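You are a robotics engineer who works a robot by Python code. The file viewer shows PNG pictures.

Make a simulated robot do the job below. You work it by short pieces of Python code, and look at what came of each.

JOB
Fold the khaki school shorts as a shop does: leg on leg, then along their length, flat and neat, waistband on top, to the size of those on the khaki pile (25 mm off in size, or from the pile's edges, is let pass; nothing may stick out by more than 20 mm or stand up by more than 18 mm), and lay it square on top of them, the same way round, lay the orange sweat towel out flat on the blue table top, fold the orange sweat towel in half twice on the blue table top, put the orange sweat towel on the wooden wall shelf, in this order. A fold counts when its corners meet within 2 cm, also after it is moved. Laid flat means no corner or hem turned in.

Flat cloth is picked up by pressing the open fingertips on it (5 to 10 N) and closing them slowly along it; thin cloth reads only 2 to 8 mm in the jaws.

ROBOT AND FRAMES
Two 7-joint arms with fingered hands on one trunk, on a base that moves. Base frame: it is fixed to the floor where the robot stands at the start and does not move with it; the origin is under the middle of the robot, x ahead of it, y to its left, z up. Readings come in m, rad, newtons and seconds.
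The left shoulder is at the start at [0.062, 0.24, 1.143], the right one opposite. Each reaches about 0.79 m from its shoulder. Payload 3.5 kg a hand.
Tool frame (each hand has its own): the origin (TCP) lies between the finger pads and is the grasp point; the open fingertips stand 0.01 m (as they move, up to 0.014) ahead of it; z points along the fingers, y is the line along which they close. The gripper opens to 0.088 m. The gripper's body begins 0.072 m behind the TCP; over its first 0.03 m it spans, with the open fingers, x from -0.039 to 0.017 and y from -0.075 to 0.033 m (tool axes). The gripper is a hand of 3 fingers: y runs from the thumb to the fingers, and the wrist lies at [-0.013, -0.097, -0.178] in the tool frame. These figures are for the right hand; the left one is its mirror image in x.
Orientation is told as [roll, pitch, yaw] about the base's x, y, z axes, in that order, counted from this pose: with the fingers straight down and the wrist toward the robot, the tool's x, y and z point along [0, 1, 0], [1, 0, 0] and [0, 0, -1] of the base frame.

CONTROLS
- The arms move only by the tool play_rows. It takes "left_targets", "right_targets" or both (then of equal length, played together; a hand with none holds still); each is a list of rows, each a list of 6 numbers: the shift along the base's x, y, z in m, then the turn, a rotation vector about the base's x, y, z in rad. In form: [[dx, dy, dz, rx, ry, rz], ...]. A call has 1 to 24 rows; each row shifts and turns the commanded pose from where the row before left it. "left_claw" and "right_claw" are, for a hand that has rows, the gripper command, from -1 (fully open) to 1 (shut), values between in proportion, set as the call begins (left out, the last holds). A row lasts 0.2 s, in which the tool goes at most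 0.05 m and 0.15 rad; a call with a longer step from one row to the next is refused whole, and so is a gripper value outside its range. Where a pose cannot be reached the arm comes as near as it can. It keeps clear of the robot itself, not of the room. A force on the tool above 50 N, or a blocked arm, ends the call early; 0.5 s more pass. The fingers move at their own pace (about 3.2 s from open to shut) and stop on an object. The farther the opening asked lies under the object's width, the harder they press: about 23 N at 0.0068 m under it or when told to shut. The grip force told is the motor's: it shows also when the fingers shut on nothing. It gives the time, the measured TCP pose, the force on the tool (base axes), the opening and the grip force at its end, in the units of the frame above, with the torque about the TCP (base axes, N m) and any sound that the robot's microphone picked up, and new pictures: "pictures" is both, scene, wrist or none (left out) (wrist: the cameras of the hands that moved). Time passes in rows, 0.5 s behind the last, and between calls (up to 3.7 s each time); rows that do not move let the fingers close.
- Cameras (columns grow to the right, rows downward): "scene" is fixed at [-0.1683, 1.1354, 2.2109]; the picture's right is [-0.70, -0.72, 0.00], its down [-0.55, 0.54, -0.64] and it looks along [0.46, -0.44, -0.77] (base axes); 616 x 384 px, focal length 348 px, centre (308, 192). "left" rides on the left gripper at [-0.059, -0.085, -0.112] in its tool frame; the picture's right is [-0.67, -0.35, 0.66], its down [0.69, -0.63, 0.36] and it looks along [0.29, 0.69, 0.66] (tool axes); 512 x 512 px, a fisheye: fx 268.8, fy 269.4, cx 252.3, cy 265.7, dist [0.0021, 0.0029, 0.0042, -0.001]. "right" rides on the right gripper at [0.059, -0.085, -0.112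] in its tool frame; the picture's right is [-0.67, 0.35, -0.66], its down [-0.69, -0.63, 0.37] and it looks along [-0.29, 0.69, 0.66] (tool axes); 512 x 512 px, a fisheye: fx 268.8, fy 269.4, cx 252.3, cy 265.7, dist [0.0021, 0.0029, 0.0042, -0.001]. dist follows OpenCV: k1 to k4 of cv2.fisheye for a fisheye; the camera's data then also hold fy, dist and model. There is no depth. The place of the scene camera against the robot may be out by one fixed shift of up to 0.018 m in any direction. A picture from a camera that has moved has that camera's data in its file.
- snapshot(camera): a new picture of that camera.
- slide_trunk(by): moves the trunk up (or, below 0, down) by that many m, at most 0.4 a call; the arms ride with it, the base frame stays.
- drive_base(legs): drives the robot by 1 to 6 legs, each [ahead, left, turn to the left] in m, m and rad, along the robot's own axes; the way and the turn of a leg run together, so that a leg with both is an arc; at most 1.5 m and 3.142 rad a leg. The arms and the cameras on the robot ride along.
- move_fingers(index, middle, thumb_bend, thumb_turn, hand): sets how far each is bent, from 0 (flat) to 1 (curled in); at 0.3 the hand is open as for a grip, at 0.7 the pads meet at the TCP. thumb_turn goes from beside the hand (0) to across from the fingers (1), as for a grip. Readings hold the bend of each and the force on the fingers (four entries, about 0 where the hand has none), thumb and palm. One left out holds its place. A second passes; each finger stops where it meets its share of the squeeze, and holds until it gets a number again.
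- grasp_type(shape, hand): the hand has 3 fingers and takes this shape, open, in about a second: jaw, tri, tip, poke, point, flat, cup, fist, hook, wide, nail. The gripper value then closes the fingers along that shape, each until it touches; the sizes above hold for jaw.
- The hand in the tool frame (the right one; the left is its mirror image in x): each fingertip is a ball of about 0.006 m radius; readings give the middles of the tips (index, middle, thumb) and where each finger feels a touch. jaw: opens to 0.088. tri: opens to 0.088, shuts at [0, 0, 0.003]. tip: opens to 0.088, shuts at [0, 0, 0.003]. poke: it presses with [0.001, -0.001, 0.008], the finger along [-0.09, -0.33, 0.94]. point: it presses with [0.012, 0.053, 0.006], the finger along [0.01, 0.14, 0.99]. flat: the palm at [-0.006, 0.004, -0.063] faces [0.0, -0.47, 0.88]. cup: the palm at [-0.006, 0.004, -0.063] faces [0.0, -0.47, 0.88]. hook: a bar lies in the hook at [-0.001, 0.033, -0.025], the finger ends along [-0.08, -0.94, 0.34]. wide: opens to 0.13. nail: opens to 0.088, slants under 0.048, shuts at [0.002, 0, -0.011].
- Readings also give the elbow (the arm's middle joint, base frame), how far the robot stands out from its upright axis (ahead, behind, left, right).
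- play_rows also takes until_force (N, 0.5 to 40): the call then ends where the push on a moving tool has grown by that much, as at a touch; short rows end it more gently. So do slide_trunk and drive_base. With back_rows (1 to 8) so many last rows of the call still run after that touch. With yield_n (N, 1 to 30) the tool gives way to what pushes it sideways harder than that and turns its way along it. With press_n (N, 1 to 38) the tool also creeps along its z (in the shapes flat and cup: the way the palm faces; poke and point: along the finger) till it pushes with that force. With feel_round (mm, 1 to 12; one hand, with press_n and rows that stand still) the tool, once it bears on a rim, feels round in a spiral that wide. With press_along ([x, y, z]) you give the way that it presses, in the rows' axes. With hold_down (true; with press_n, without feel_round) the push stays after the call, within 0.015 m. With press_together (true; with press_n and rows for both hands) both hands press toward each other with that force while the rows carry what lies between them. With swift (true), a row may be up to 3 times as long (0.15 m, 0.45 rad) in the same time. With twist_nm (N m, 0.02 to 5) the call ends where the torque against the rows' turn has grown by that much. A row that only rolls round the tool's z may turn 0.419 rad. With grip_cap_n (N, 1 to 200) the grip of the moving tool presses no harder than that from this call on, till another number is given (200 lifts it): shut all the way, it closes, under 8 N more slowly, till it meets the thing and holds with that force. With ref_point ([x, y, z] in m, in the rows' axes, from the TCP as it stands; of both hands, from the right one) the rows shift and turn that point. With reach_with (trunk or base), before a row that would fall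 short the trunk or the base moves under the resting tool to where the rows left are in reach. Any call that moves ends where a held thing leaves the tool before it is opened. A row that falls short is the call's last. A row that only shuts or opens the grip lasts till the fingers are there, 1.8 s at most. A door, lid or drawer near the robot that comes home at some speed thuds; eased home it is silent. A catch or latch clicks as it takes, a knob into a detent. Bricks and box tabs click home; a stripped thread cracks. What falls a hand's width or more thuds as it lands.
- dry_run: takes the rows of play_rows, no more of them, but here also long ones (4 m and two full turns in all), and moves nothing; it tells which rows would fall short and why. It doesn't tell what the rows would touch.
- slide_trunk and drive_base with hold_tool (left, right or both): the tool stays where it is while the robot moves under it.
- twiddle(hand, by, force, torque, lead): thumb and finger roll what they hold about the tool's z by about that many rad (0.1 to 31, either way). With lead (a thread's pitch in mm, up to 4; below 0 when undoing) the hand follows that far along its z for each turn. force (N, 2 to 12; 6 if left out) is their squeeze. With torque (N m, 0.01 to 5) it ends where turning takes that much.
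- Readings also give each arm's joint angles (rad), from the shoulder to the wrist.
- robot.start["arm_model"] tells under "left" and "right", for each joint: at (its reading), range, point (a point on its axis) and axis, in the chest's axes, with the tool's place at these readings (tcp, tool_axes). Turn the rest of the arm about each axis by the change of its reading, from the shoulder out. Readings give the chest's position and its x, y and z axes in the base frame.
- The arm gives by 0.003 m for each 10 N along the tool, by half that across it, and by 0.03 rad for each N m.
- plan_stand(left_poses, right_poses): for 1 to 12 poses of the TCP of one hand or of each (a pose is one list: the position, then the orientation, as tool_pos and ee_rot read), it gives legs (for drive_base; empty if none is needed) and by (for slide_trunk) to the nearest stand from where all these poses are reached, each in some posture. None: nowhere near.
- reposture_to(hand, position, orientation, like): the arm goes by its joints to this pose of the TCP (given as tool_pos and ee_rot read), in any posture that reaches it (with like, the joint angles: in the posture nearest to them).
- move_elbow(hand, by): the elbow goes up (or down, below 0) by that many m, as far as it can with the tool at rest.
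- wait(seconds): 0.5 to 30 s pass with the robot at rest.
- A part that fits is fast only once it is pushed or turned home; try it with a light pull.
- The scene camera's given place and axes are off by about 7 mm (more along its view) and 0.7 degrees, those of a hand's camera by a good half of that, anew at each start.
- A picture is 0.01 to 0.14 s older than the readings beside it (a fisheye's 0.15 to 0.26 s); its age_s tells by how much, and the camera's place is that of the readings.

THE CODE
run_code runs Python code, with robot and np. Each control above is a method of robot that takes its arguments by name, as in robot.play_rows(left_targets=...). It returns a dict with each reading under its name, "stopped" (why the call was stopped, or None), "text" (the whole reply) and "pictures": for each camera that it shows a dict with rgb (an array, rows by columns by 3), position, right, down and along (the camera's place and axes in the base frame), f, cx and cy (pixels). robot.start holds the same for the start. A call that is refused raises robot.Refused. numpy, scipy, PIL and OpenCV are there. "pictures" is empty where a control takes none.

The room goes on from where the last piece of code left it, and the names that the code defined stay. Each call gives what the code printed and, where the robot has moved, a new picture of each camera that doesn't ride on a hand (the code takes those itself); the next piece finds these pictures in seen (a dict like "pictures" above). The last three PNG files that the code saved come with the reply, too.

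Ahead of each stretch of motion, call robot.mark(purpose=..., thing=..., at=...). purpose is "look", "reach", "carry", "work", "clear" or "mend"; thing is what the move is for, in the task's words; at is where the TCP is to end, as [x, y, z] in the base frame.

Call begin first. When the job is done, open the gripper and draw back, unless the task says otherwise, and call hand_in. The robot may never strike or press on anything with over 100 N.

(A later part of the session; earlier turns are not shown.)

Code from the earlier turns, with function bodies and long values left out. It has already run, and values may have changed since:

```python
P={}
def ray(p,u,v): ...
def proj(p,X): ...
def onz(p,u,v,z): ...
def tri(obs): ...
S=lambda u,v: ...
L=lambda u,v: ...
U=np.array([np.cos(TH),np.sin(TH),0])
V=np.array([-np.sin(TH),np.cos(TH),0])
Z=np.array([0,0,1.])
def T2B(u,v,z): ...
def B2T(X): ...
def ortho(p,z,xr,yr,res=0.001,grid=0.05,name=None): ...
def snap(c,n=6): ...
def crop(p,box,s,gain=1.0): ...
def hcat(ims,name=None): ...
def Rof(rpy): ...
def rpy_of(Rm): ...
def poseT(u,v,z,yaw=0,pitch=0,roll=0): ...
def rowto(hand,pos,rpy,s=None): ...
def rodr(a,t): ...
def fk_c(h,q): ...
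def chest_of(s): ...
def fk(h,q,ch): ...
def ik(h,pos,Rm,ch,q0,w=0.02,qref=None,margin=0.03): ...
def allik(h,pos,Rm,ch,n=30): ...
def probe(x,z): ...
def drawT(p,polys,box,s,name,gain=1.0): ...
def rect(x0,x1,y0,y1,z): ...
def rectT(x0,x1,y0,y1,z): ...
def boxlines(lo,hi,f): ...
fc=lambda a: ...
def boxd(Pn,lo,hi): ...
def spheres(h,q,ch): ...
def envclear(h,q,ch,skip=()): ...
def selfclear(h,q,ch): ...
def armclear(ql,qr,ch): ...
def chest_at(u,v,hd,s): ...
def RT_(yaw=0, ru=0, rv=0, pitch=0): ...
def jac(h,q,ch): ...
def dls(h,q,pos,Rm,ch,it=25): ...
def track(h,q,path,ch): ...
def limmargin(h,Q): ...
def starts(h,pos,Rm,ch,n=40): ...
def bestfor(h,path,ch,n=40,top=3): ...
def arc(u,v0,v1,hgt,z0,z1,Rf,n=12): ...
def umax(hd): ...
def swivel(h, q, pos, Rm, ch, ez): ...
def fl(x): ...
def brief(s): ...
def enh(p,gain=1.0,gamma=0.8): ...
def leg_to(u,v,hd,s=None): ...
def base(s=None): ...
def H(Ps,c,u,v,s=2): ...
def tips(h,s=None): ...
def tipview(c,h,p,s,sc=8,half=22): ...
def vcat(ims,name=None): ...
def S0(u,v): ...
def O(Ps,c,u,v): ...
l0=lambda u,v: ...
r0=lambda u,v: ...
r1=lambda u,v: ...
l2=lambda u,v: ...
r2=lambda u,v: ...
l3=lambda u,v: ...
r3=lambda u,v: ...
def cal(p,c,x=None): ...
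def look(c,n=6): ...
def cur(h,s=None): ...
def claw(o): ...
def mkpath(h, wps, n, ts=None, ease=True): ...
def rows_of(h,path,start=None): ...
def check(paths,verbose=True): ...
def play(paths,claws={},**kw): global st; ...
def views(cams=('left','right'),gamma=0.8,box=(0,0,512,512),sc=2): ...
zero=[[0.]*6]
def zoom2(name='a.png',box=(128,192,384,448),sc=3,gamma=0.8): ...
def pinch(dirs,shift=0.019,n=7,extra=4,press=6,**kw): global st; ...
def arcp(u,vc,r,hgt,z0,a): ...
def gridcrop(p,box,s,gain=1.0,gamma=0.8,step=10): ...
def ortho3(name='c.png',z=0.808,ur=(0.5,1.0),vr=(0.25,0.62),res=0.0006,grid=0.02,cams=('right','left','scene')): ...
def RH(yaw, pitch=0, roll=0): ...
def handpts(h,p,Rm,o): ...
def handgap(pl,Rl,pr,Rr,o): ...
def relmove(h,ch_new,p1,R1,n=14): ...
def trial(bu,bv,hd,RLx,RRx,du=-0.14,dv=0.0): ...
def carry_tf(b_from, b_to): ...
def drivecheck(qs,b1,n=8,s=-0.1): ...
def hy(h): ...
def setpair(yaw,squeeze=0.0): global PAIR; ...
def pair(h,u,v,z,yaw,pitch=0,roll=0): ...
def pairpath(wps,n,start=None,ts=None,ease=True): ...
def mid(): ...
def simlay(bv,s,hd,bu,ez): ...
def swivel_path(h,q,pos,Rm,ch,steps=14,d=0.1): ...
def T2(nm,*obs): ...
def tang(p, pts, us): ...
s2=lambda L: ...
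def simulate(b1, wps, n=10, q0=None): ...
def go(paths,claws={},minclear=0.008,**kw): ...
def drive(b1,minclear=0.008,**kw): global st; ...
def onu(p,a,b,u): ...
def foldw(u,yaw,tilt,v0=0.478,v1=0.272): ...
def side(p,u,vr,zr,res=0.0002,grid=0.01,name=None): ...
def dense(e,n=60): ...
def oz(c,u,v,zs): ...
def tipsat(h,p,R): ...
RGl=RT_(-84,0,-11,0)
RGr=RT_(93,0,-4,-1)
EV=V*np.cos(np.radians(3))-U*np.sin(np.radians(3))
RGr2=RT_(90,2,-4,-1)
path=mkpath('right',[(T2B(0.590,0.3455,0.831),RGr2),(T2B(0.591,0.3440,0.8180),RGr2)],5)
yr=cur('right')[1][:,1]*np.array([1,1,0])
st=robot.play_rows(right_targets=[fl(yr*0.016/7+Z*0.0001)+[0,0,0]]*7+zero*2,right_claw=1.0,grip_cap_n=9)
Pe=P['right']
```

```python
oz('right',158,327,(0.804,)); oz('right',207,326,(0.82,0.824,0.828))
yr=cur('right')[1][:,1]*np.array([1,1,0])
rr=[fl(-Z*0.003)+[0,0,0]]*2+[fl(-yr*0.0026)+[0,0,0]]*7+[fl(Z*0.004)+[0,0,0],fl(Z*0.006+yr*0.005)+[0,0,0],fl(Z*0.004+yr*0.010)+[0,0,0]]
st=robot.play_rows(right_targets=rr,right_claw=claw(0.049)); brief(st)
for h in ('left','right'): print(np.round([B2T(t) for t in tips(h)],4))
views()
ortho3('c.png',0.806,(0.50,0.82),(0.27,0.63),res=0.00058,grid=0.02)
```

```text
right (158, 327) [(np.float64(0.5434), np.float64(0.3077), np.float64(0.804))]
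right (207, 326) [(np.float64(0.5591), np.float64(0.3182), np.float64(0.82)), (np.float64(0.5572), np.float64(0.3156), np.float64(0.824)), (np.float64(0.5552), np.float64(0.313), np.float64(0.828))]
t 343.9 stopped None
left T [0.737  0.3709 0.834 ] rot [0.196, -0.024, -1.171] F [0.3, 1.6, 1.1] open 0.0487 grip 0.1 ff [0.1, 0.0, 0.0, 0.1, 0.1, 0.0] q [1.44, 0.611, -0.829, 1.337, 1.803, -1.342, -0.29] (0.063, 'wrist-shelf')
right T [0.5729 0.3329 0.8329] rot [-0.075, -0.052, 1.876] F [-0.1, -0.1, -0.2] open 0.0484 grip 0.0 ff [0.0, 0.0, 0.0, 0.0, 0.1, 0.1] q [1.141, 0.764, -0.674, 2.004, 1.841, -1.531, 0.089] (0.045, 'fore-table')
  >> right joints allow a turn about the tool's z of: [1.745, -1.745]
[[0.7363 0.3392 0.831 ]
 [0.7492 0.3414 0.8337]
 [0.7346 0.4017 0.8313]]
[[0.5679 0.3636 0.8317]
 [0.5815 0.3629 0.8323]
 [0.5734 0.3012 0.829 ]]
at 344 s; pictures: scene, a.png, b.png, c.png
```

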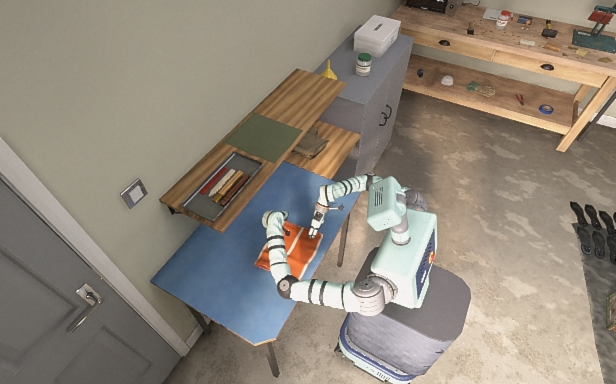

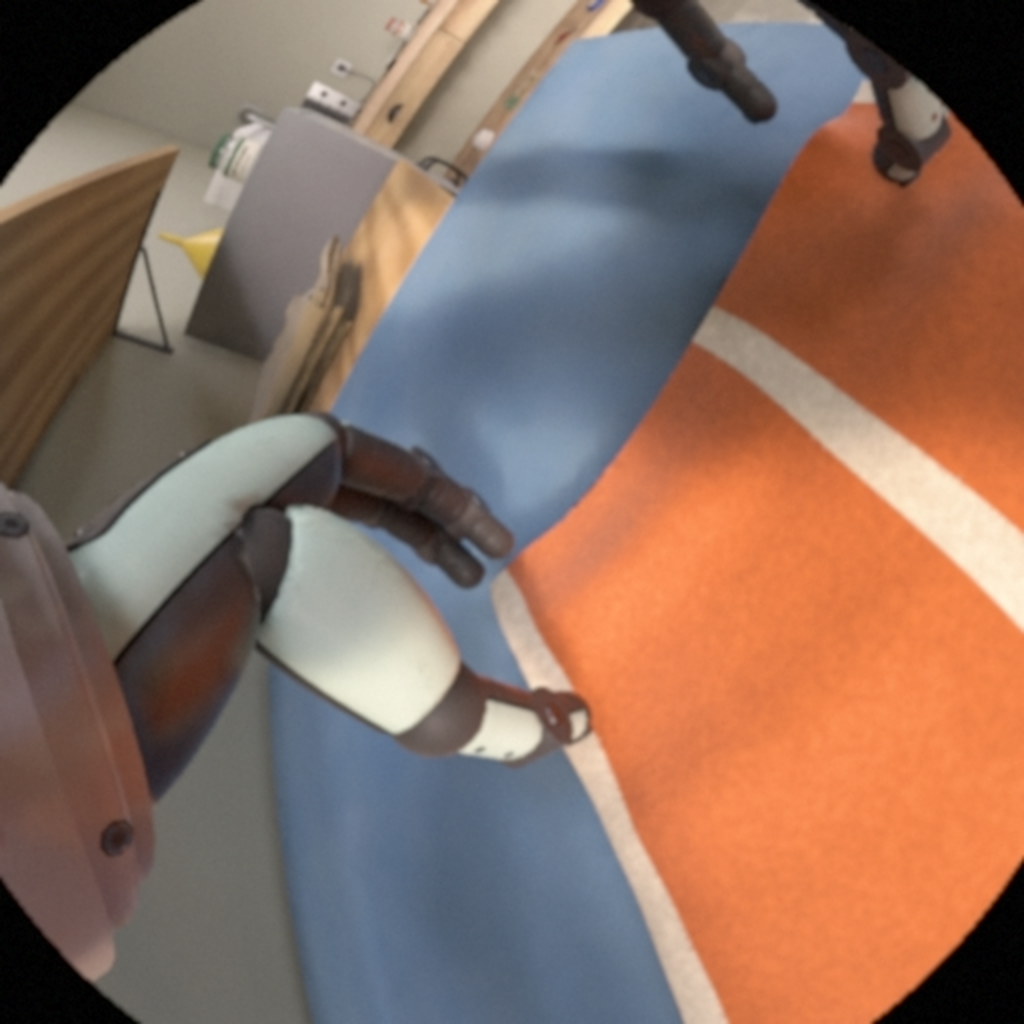

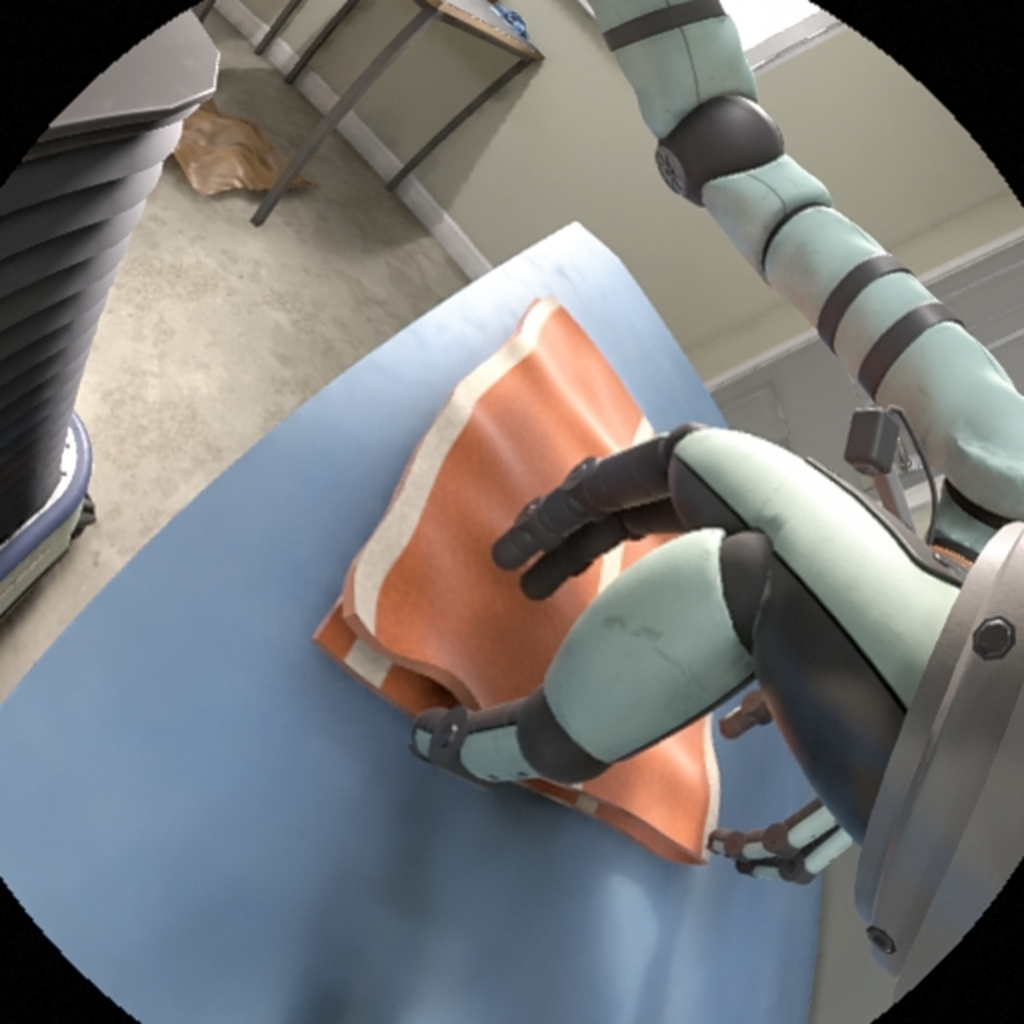

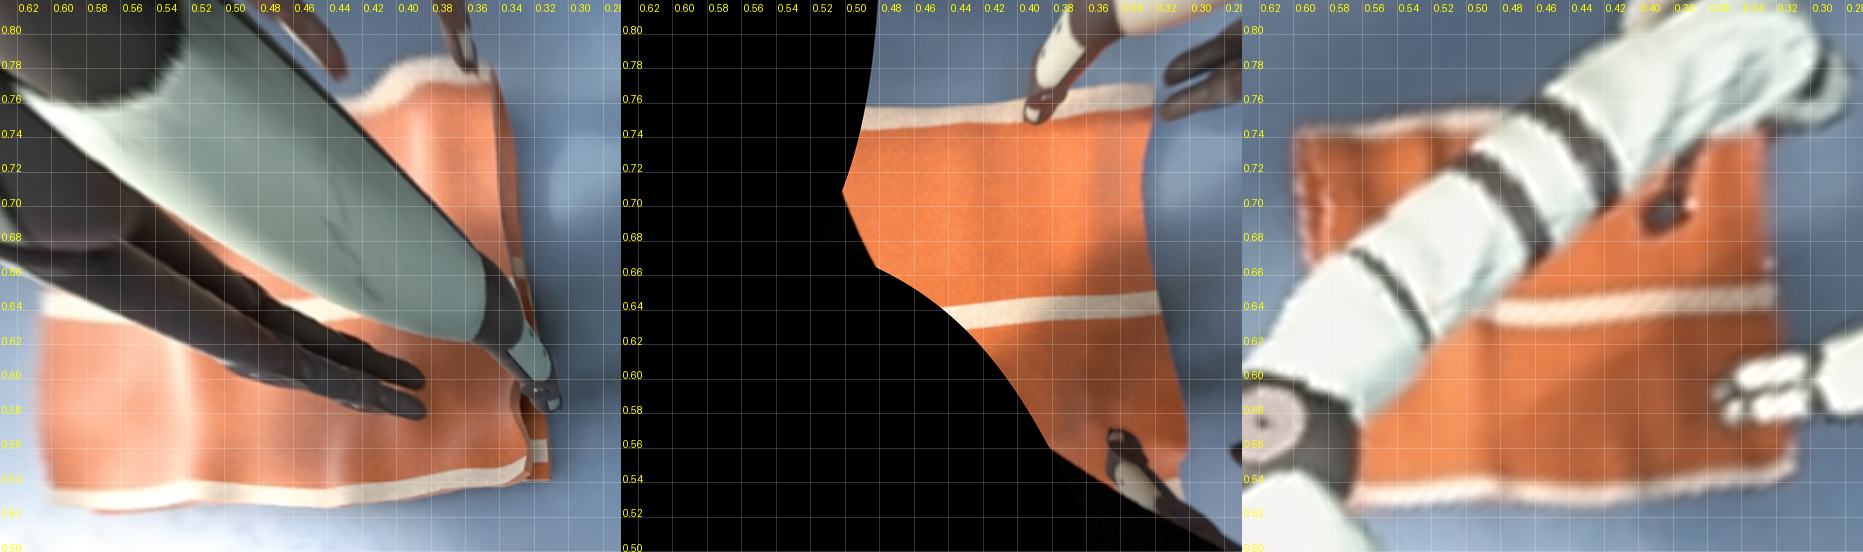

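```python
oz('right',157.5,319,(0.804,)); oz('right',176,308,(0.812,0.816,0.82))
for a in ((380,686),(410,712),(590,813),(650,850)): oz('right',(a[0]+.5)/2-.5,(a[1]+.5)/2-.5,(0.803,))
X=T2('far right corner',H(P,'left',494,585),H(P,'right',708,862))
X=T2('top mid stripe',H(P,'left',693,344),H(P,'right',582,791))
oz('right',269,150,(0.804,)); oz('right',277,149,(0.812,0.816))
hcat([gridcrop(P['right'],(140,260,260,380),7),gridcrop(P['right'],(260,370,370,450),8)],'a.png')
hcat([gridcrop(P['right'],(220,135,310,215),10),gridcrop(P['left'],(380,20,480,110),8)],'b.png')
```

```text
right (157.5, 319) [(np.float64(0.543), np.float64(0.3127), np.float64(0.804))]
right (176, 308) [(np.float64(0.5457), np.float64(0.3211), np.float64(0.812)), (np.float64(0.5445), np.float64(0.3187), np.float64(0.816)), (np.float64(0.5432), np.float64(0.3163), np.float64(0.82))]
right (189.75, 342.75) [(np.float64(0.5668), np.float64(0.3157), np.float64(0.803))]
right (204.75, 355.75) [(np.float64(0.5794), np.float64(0.3156), np.float64(0.803))]
right (294.75, 406.25) [(np.float64(0.6724), np.float64(0.3288), np.float64(0.803))]
right (324.75, 424.75) [(np.float64(0.7238), np.float64(0.3322), np.float64(0.803))]
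far right corner [0.756 0.336 0.819] [0.0001 0.0001]
top mid stripe [0.652 0.328 0.813] [0. 0.]
right (269, 150) [(np.float64(0.5246), np.float64(0.5773), np.float64(0.804))]
right (277, 149) [(np.float64(0.5297), np.float64(0.5815), np.float64(0.812)), (np.float64(0.529), np.float64(0.5704), np.float64(0.816))]
at 344 s; pictures: a.png, b.png
```

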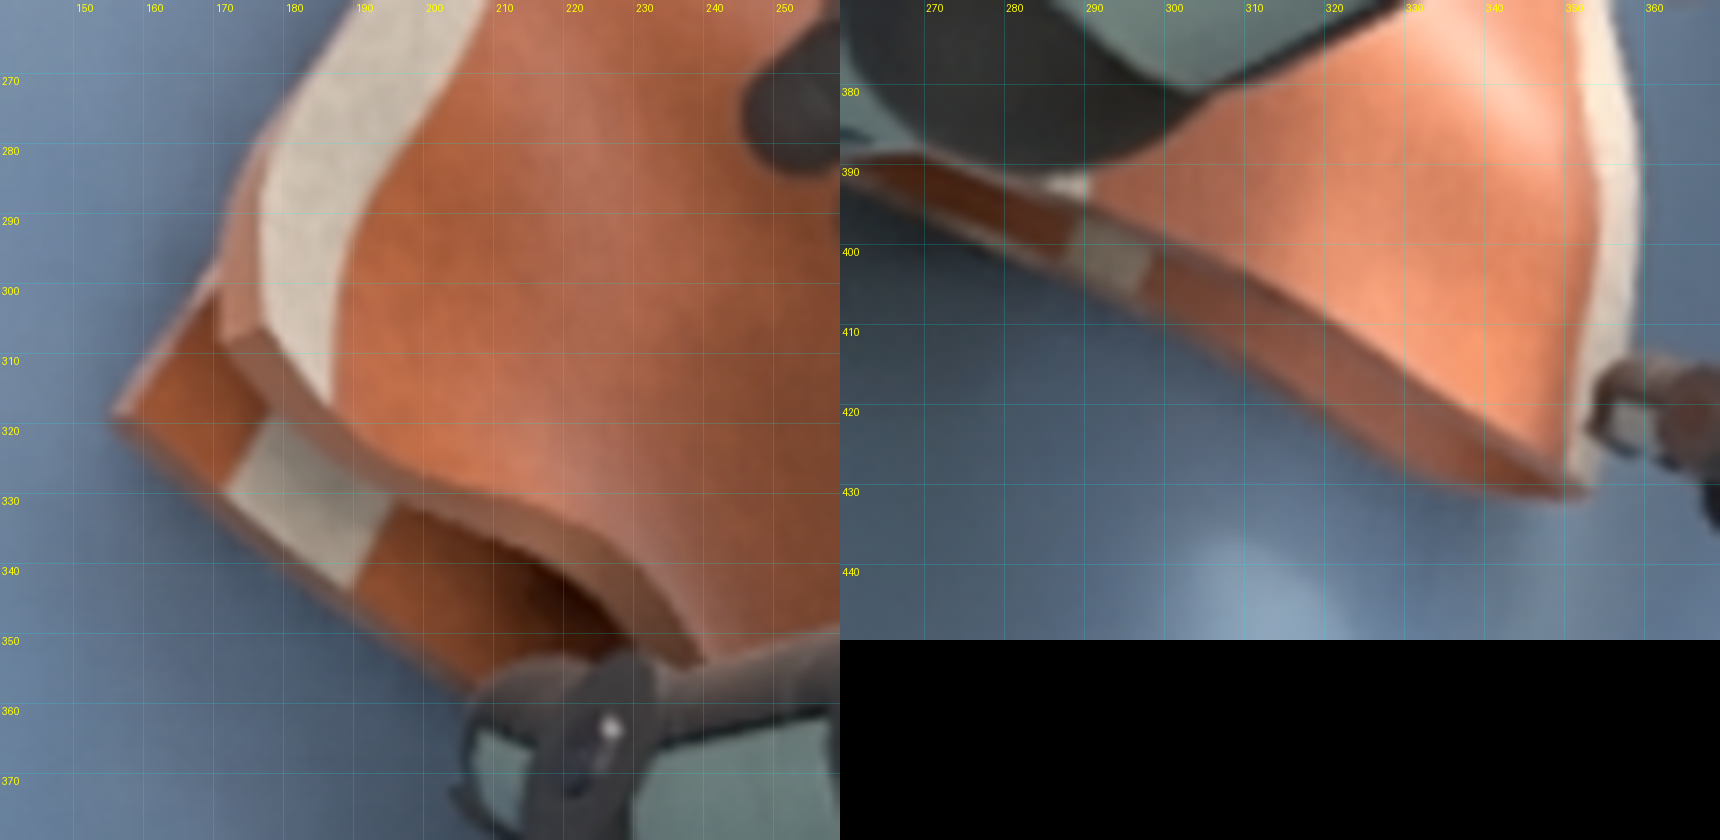

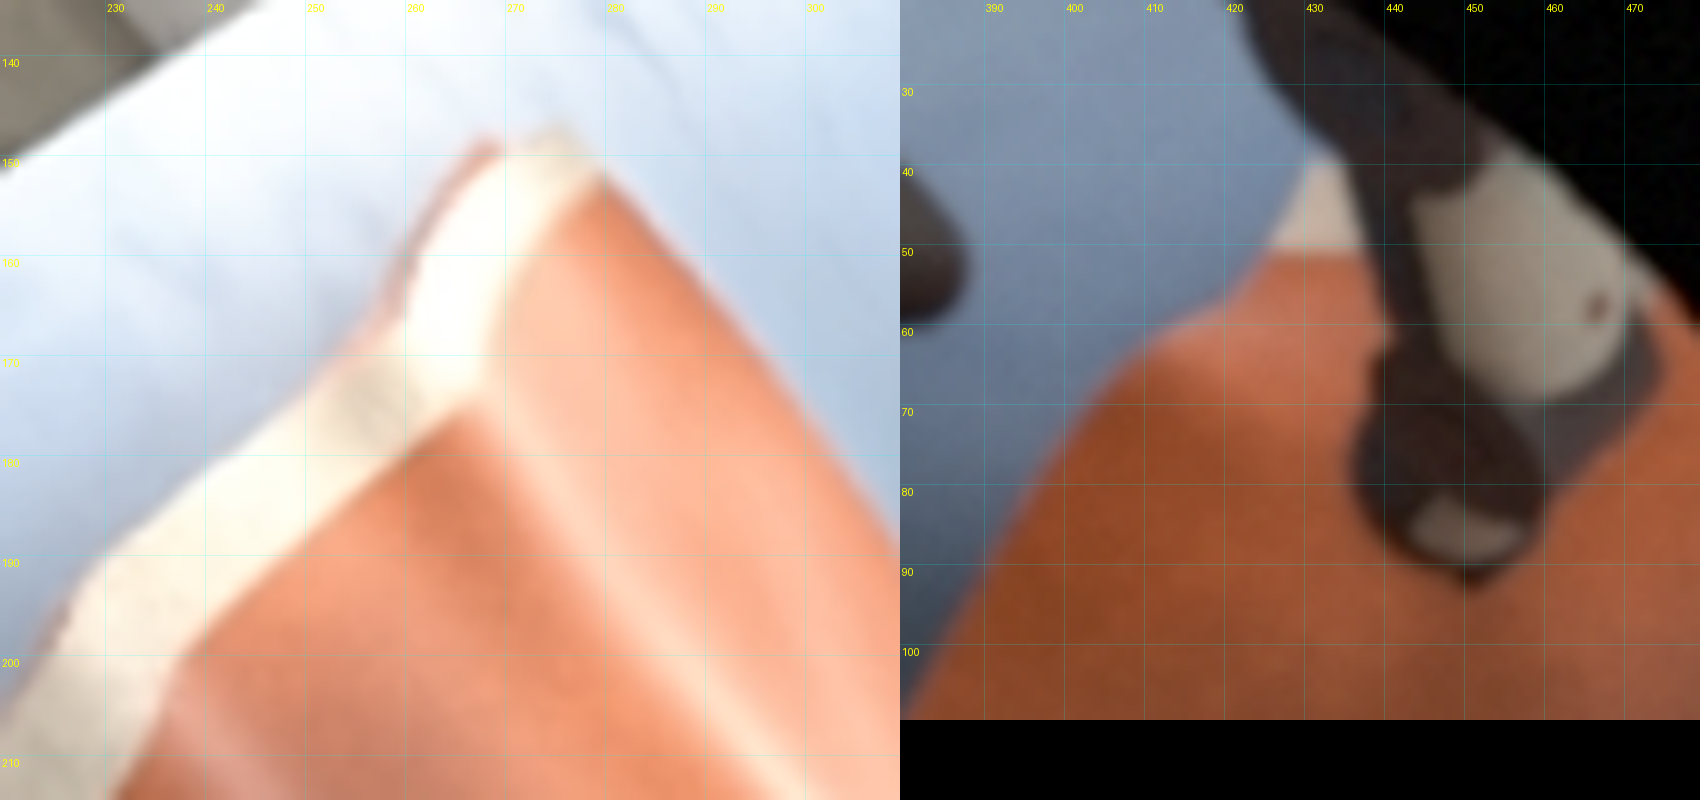

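```python
paths={'left':mkpath('left',[(T2B(0.732,0.3755,0.830),RGl),(T2B(0.732,0.3760,0.8172),RGl)],5),
       'right':mkpath('right',[(T2B(0.566,0.3570,0.833),RGr),(T2B(0.566,0.3578,0.8170),RGr)],5)}
robot.mark(purpose='reach',thing='orange sweat towel (right edge, both layers)',at=fl(paths['right'][-1][0]))
ok=go(paths)
if ok:
    for h in ('left','right'): print(np.round([B2T(t) for t in tips(h)],4))
    P['right']=look('right',4); Pe=P['right']
    pinch({'left':-cur('left')[1][:,1]*np.array([1,1,0]),'right':cur('right')[1][:,1]*np.array([1,1,0])},shift=0.021,n=8,extra=4,press=8,press_along=[0,0,-1],grip_cap_n=12)
    for h in ('left','right'): print(np.round([B2T(t) for t in tips(h)],4))
    views()
    hcat([gridcrop(Pe,(130,260,290,420),5),gridcrop(P['right'],(130,260,290,420),5)],'c.png')
```

```text
left ikerr 0.0001 (0.065, 'hand-table') (0.172, 'upper-trunk') lim 1.02 maxstep 0.005 0.005 qend [ 1.4   0.62 -0.83  1.35  1.78 -1.32 -0.3 ] elbow [0.502 0.677 0.947]
right ikerr 0.0004 (0.038, 'fore-table') (0.185, 'upper-trunk') lim 0.52 maxstep 0.010 0.024 qend [ 1.18  0.68 -0.75  1.95  1.8  -1.55  0.09] elbow [0.466 0.009 0.9  ]
arms (0.069, 'Lcam-Rfing')
dry: ['every row is in reach']
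t 345.3 stopped None
left T [0.7321 0.3763 0.8175] rot [0.194, -0.019, -1.162] F [-0.9, 1.1, 2.1] open 0.0487 grip 0.0 ff [0.0, 0.0, 0.1, 0.0, 0.0, 0.0] q [1.401, 0.62, -0.836, 1.363, 1.775, -1.319, -0.29] (0.067, 'hand-table')
right T [0.5658 0.3572 0.8169] rot [-0.07, -0.016, 1.923] F [1.1, 0.4, 2.1] open 0.0484 grip 0.1 ff [0.0, 0.0, 0.0, 0.1, 0.1, 0.1] q [1.176, 0.693, -0.749, 1.965, 1.803, -1.541, 0.093] (0.039, 'fore-table')
  >> left joints allow a turn about the tool's z of: [1.047, -1.571]
  >> right joints allow a turn about the tool's z of: [1.745, -1.745]
[[0.7317 0.3446 0.8143]
 [0.7445 0.3469 0.817 ]
 [0.7295 0.4071 0.815 ]]
[[0.5594 0.3876 0.8146]
 [0.573  0.3876 0.8152]
 [0.5678 0.3254 0.8141]]
t 348.2 stopped None
left T [0.7292 0.3972 0.8161] rot [0.195, -0.021, -1.162] F [-3.2, -1.2, 6.7] open 0.009 grip 11.3 ff [0.0, 0.0, 0.0, 0.1, 0.1, 0.0] q [1.37, 0.668, -0.819, 1.4, 1.796, -1.325, -0.311] (0.066, 'hand-table')
right T [0.5651 0.3796 0.8157] rot [-0.073, -0.016, 1.923] F [1.0, 1.3, 7.5] open 0.0017 grip 11.6 ff [0.0, 0.0, 0.0, 0.0, 0.0, 0.0] q [1.208, 0.635, -0.78, 1.927, 1.763, -1.532, 0.117] (0.039, 'fore-table')
  >> left_mean force: [-2.02, -1.83, 7.86]
  >> right_mean force: [0.28, 1.02, 8.38]
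  >> left joints allow a turn about the tool's z of: [1.222, -1.571]
  >> right joints allow a turn about the tool's z of: [1.745, -1.745]
[[0.7264 0.3891 0.8128]
 [0.7398 0.3899 0.8143]
 [0.729  0.4123 0.8132]]
[[0.5602 0.3804 0.812 ]
 [0.5747 0.382  0.8125]
 [0.566  0.3615 0.8128]]
at 349 s; pictures: scene, a.png, b.png, c.png
```

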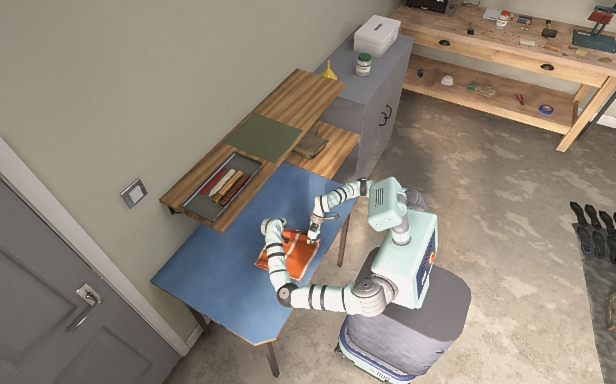

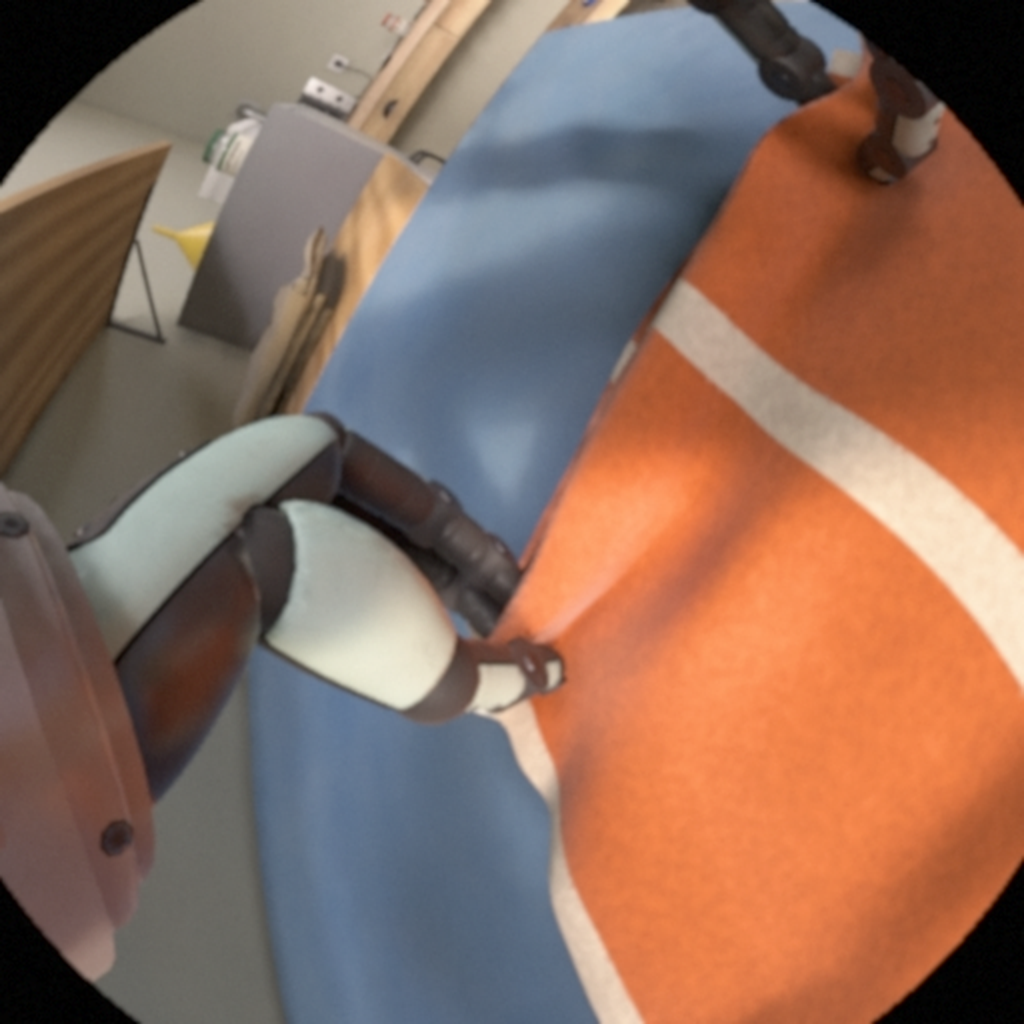

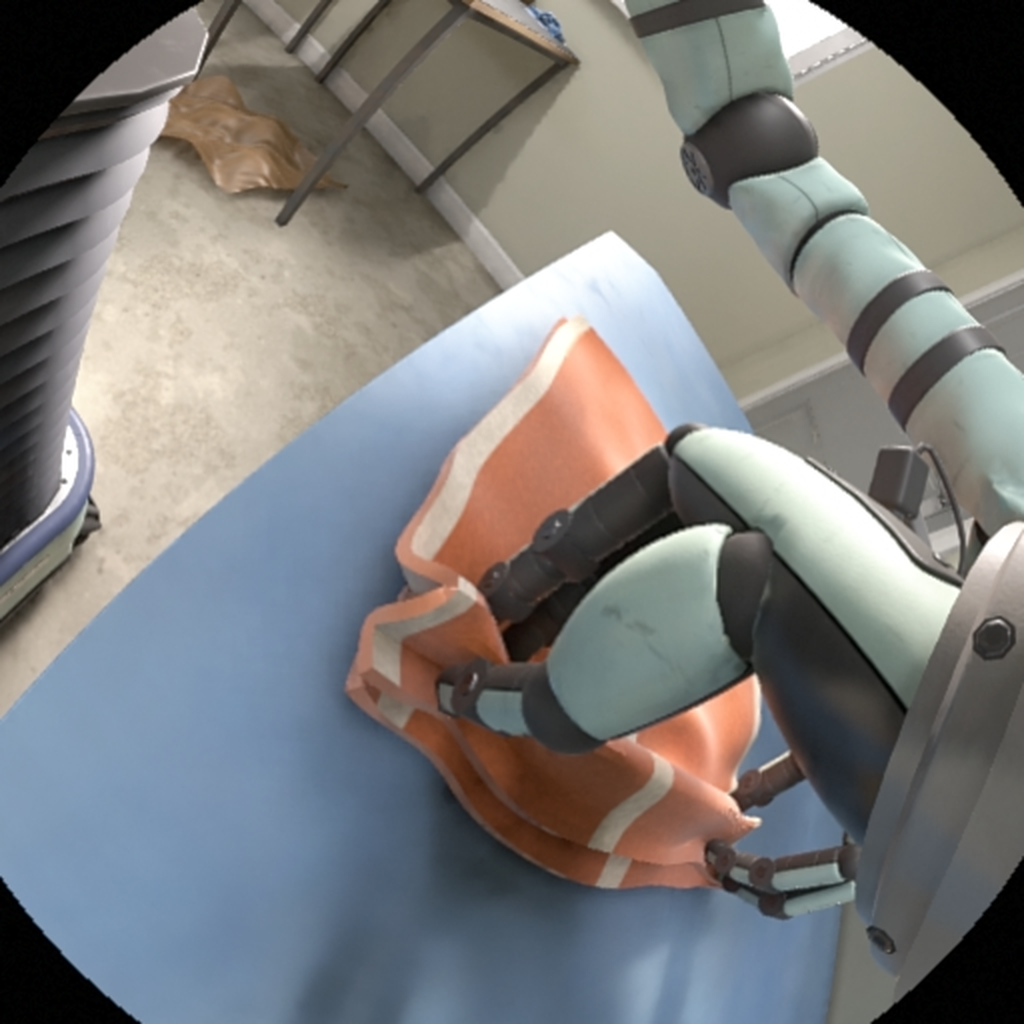

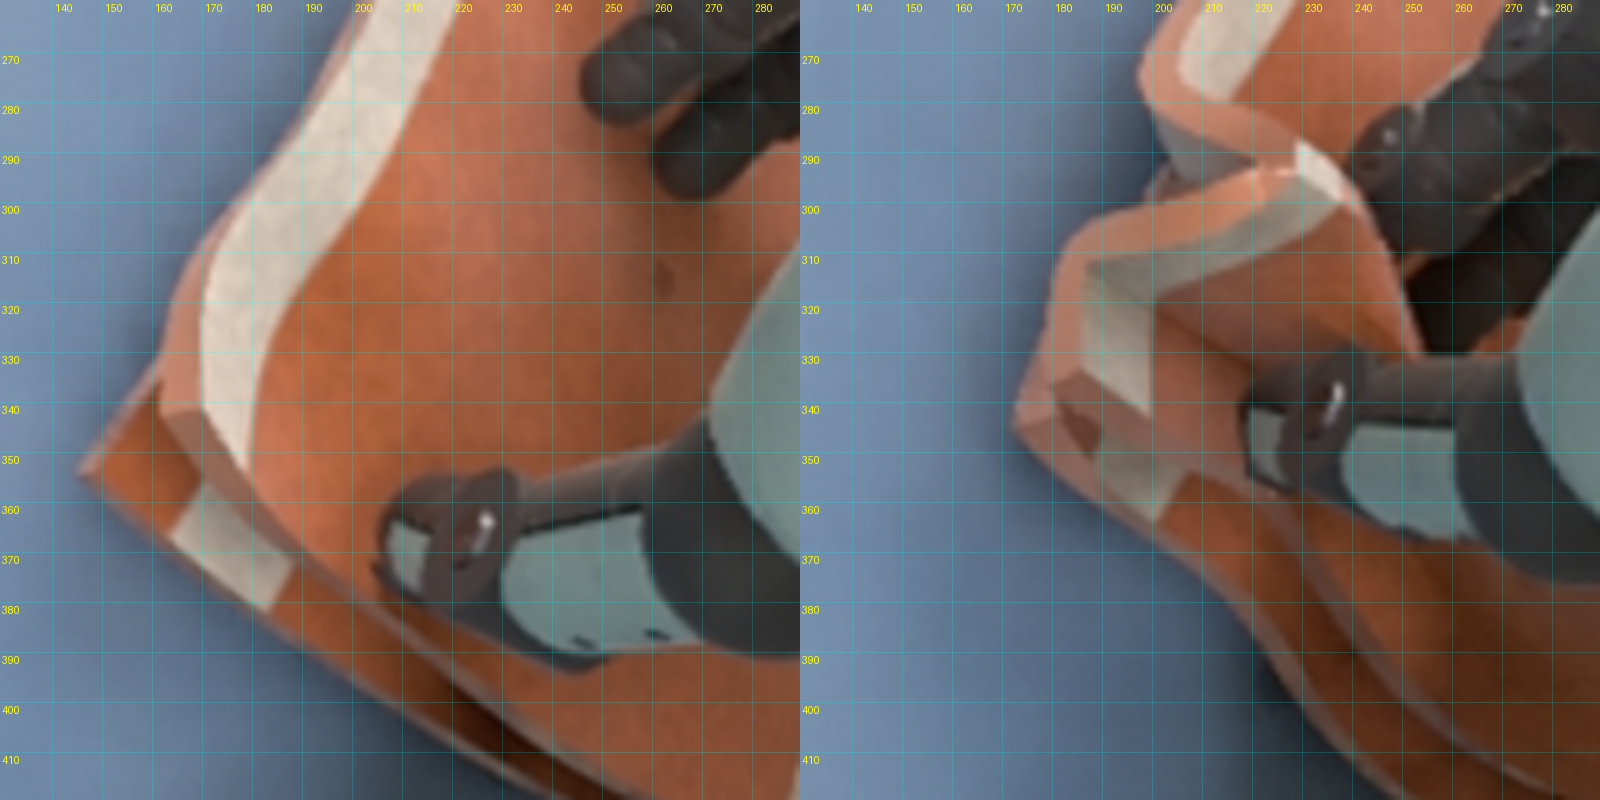

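```python
pr_,Rr_=cur('right'); pl_,Rl_=cur('left')
paths={'left':mkpath('left',[(pl_+Z*0.022+EV*0.005,Rl_)],4),
       'right':mkpath('right',[(pr_+Z*0.022+EV*0.005,Rr_)],4)}
robot.mark(purpose='work',thing='orange sweat towel (second fold, right edge onto left edge)',at=fl(T2B(0.555,0.51,0.84)))
ok=go(paths)
views()
hcat([gridcrop(P['right'],(130,230,300,420),5),gridcrop(P['right'],(270,370,400,490),7)],'c.png')
```

```text
left ikerr 0.0001 (0.067, 'wrist-shelf') (0.179, 'upper-trunk') lim 1.02 maxstep 0.007 0.000 qend [ 1.4   0.69 -0.81  1.41  1.84 -1.36 -0.29] elbow [0.496 0.698 0.958]
right ikerr 0.0001 (0.041, 'fore-table') (0.179, 'upper-trunk') lim 0.59 maxstep 0.007 0.000 qend [ 1.27  0.63 -0.78  1.92  1.8  -1.55  0.16] elbow [0.481 0.03  0.915]
arms (0.069, 'Lcam-Rfing')
dry: ['every row is in reach']
t 349.9 stopped None
left T [0.7297 0.4023 0.8355] rot [0.194, -0.019, -1.162] F [-1.3, 1.5, 0.9] open 0.0078 grip 11.8 ff [0.1, 0.0, 0.0, 0.1, 0.1, 0.0] q [1.398, 0.696, -0.81, 1.422, 1.836, -1.36, -0.281] (0.067, 'wrist-shelf')
right T [0.5651 0.3837 0.8353] rot [-0.07, -0.016, 1.923] F [0.8, 0.5, -0.2] open 0.0 grip 11.7 ff [0.0, 0.0, 0.0, 0.0, 0.0, 0.0] q [1.264, 0.641, -0.78, 1.936, 1.803, -1.55, 0.164] (0.054, 'fore-table')
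  >> left joints allow a turn about the tool's z of: [1.222, -1.571]
  >> right joints allow a turn about the tool's z of: [1.745, -1.571]
at 350 s; pictures: scene, a.png, b.png, c.png
```

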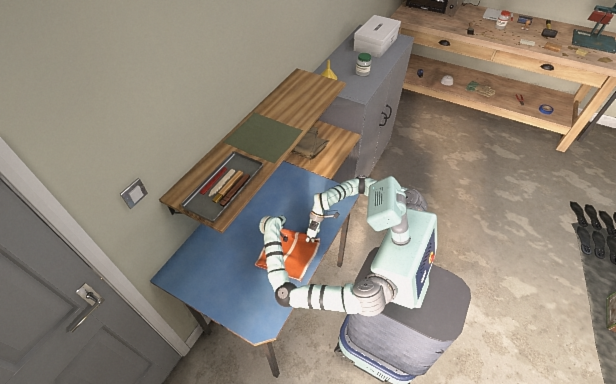

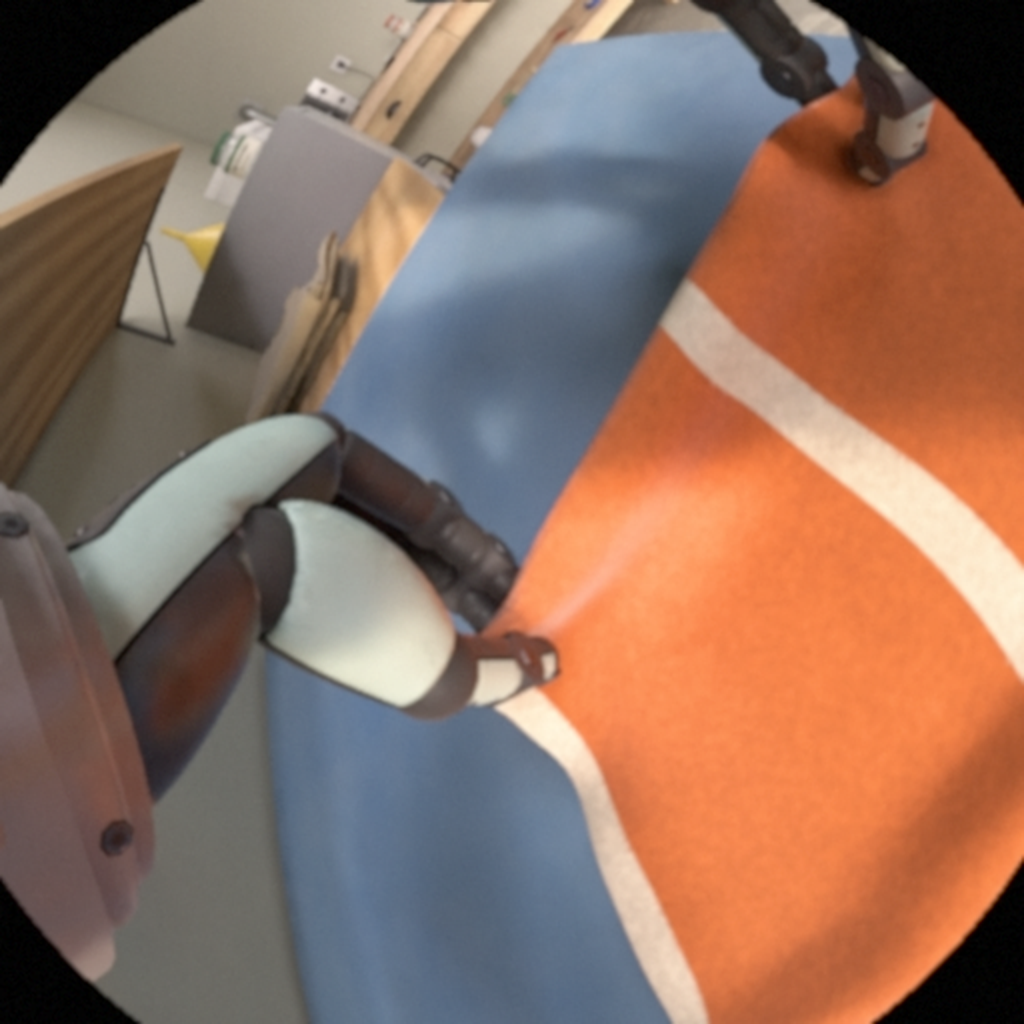

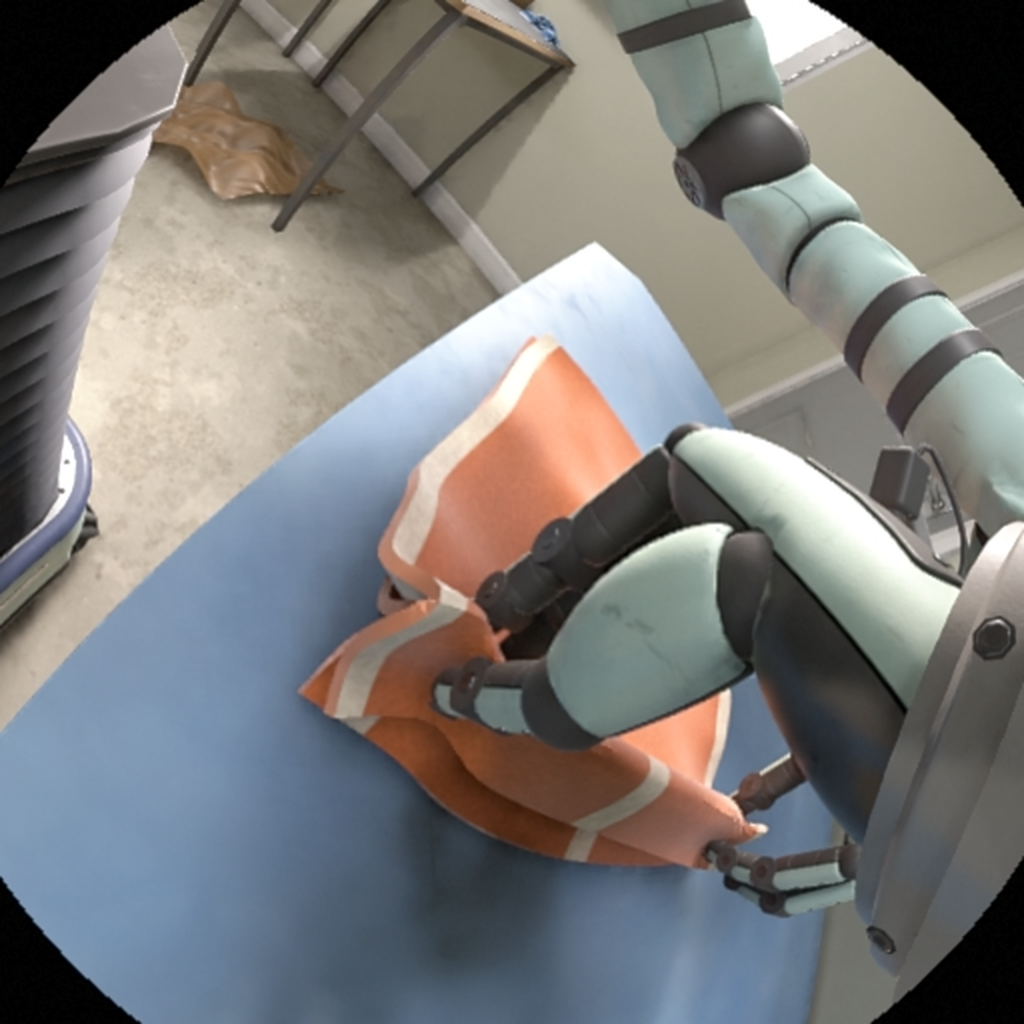

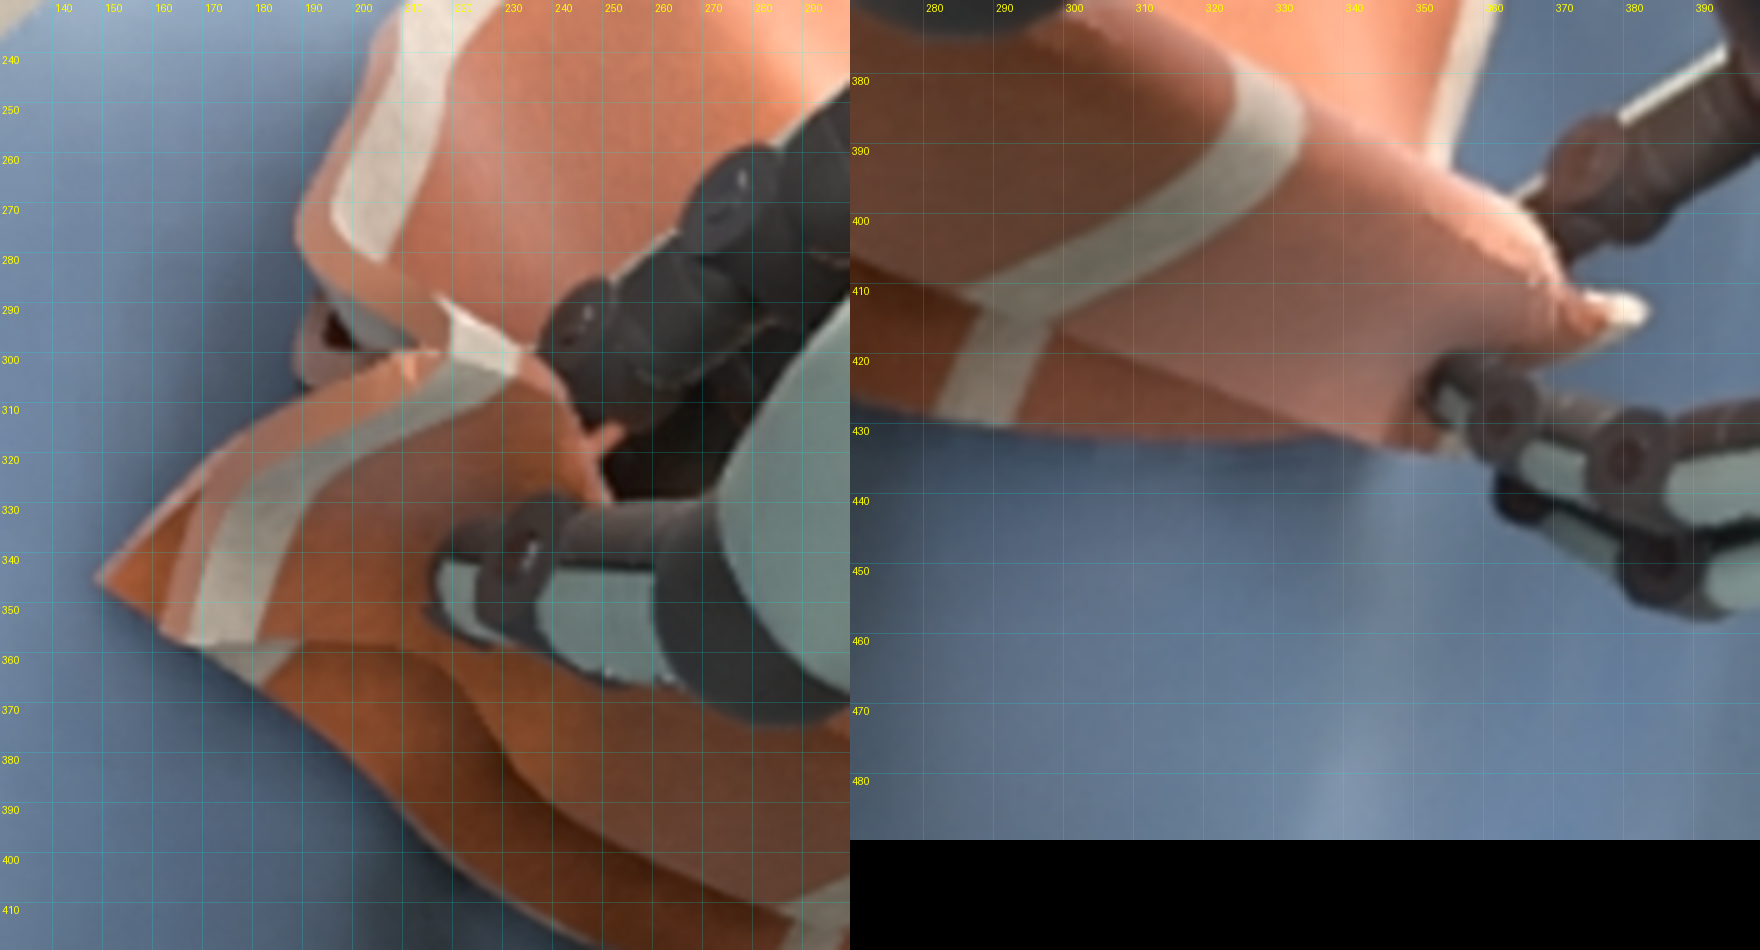

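```python
oz('right',148,345,(0.804,0.812)); Pf=P['right']
for h in ('left','right'): print(np.round([B2T(t) for t in tips(h)],4))
pr_,Rr_=cur('right'); pl_,Rl_=cur('left')
paths={'left':mkpath('left',[(pl_+Z*0.020+EV*0.018,RT_(-84,0,-13,0))],4),
       'right':mkpath('right',[(pr_+Z*0.020+EV*0.018,Rr_)],4)}
ok=go(paths)
views()
hcat([gridcrop(P['right'],(110,230,300,440),5),gridcrop(P['right'],(270,370,400,490),7)],'c.png')
```

```text
right (148, 345) [(np.float64(0.5415), np.float64(0.3473), np.float64(0.804)), (np.float64(0.5394), np.float64(0.3444), np.float64(0.812))]
[[0.7268 0.3942 0.8322]
 [0.7403 0.3953 0.8339]
 [0.7302 0.4147 0.8337]]
[[0.5588 0.3838 0.8317]
 [0.5767 0.3852 0.8313]
 [0.5661 0.3655 0.8324]]
left ikerr 0.0001 (0.059, 'wrist-shelf') (0.182, 'upper-trunk') lim 1.00 maxstep 0.008 0.010 qend [ 1.39  0.76 -0.78  1.48  1.86 -1.37 -0.29] elbow [0.493 0.716 0.964]
right ikerr 0.0001 (0.056, 'fore-table') (0.175, 'upper-trunk') lim 0.59 maxstep 0.008 0.000 qend [ 1.33  0.6  -0.8   1.9   1.82 -1.57  0.21] elbow [0.494 0.045 0.928]
arms (0.067, 'Lcam-Rfing')
dry: ['every row is in reach']
t 351.2 stopped None
left T [0.7295 0.42   0.8554] rot [0.222, -0.024, -1.164] F [-2.6, 0.8, 0.6] open 0.0078 grip 11.6 ff [0.0, 0.0, 0.0, 0.0, 0.0, 0.0] q [1.398, 0.757, -0.784, 1.477, 1.861, -1.375, -0.278] (0.058, 'wrist-shelf')
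right T [0.5646 0.4016 0.8549] rot [-0.07, -0.016, 1.923] F [1.0, 1.5, -0.4] open 0.0 grip 12.0 ff [0.0, 0.1, 0.1, 0.0, 0.0, 0.1] q [1.337, 0.607, -0.796, 1.909, 1.824, -1.562, 0.216] (0.07, 'fore-table')
  >> left joints allow a turn about the tool's z of: [1.571, -1.571]
  >> right joints allow a turn about the tool's z of: [1.92, -1.571]
at 351 s; pictures: scene, a.png, b.png, c.png
```

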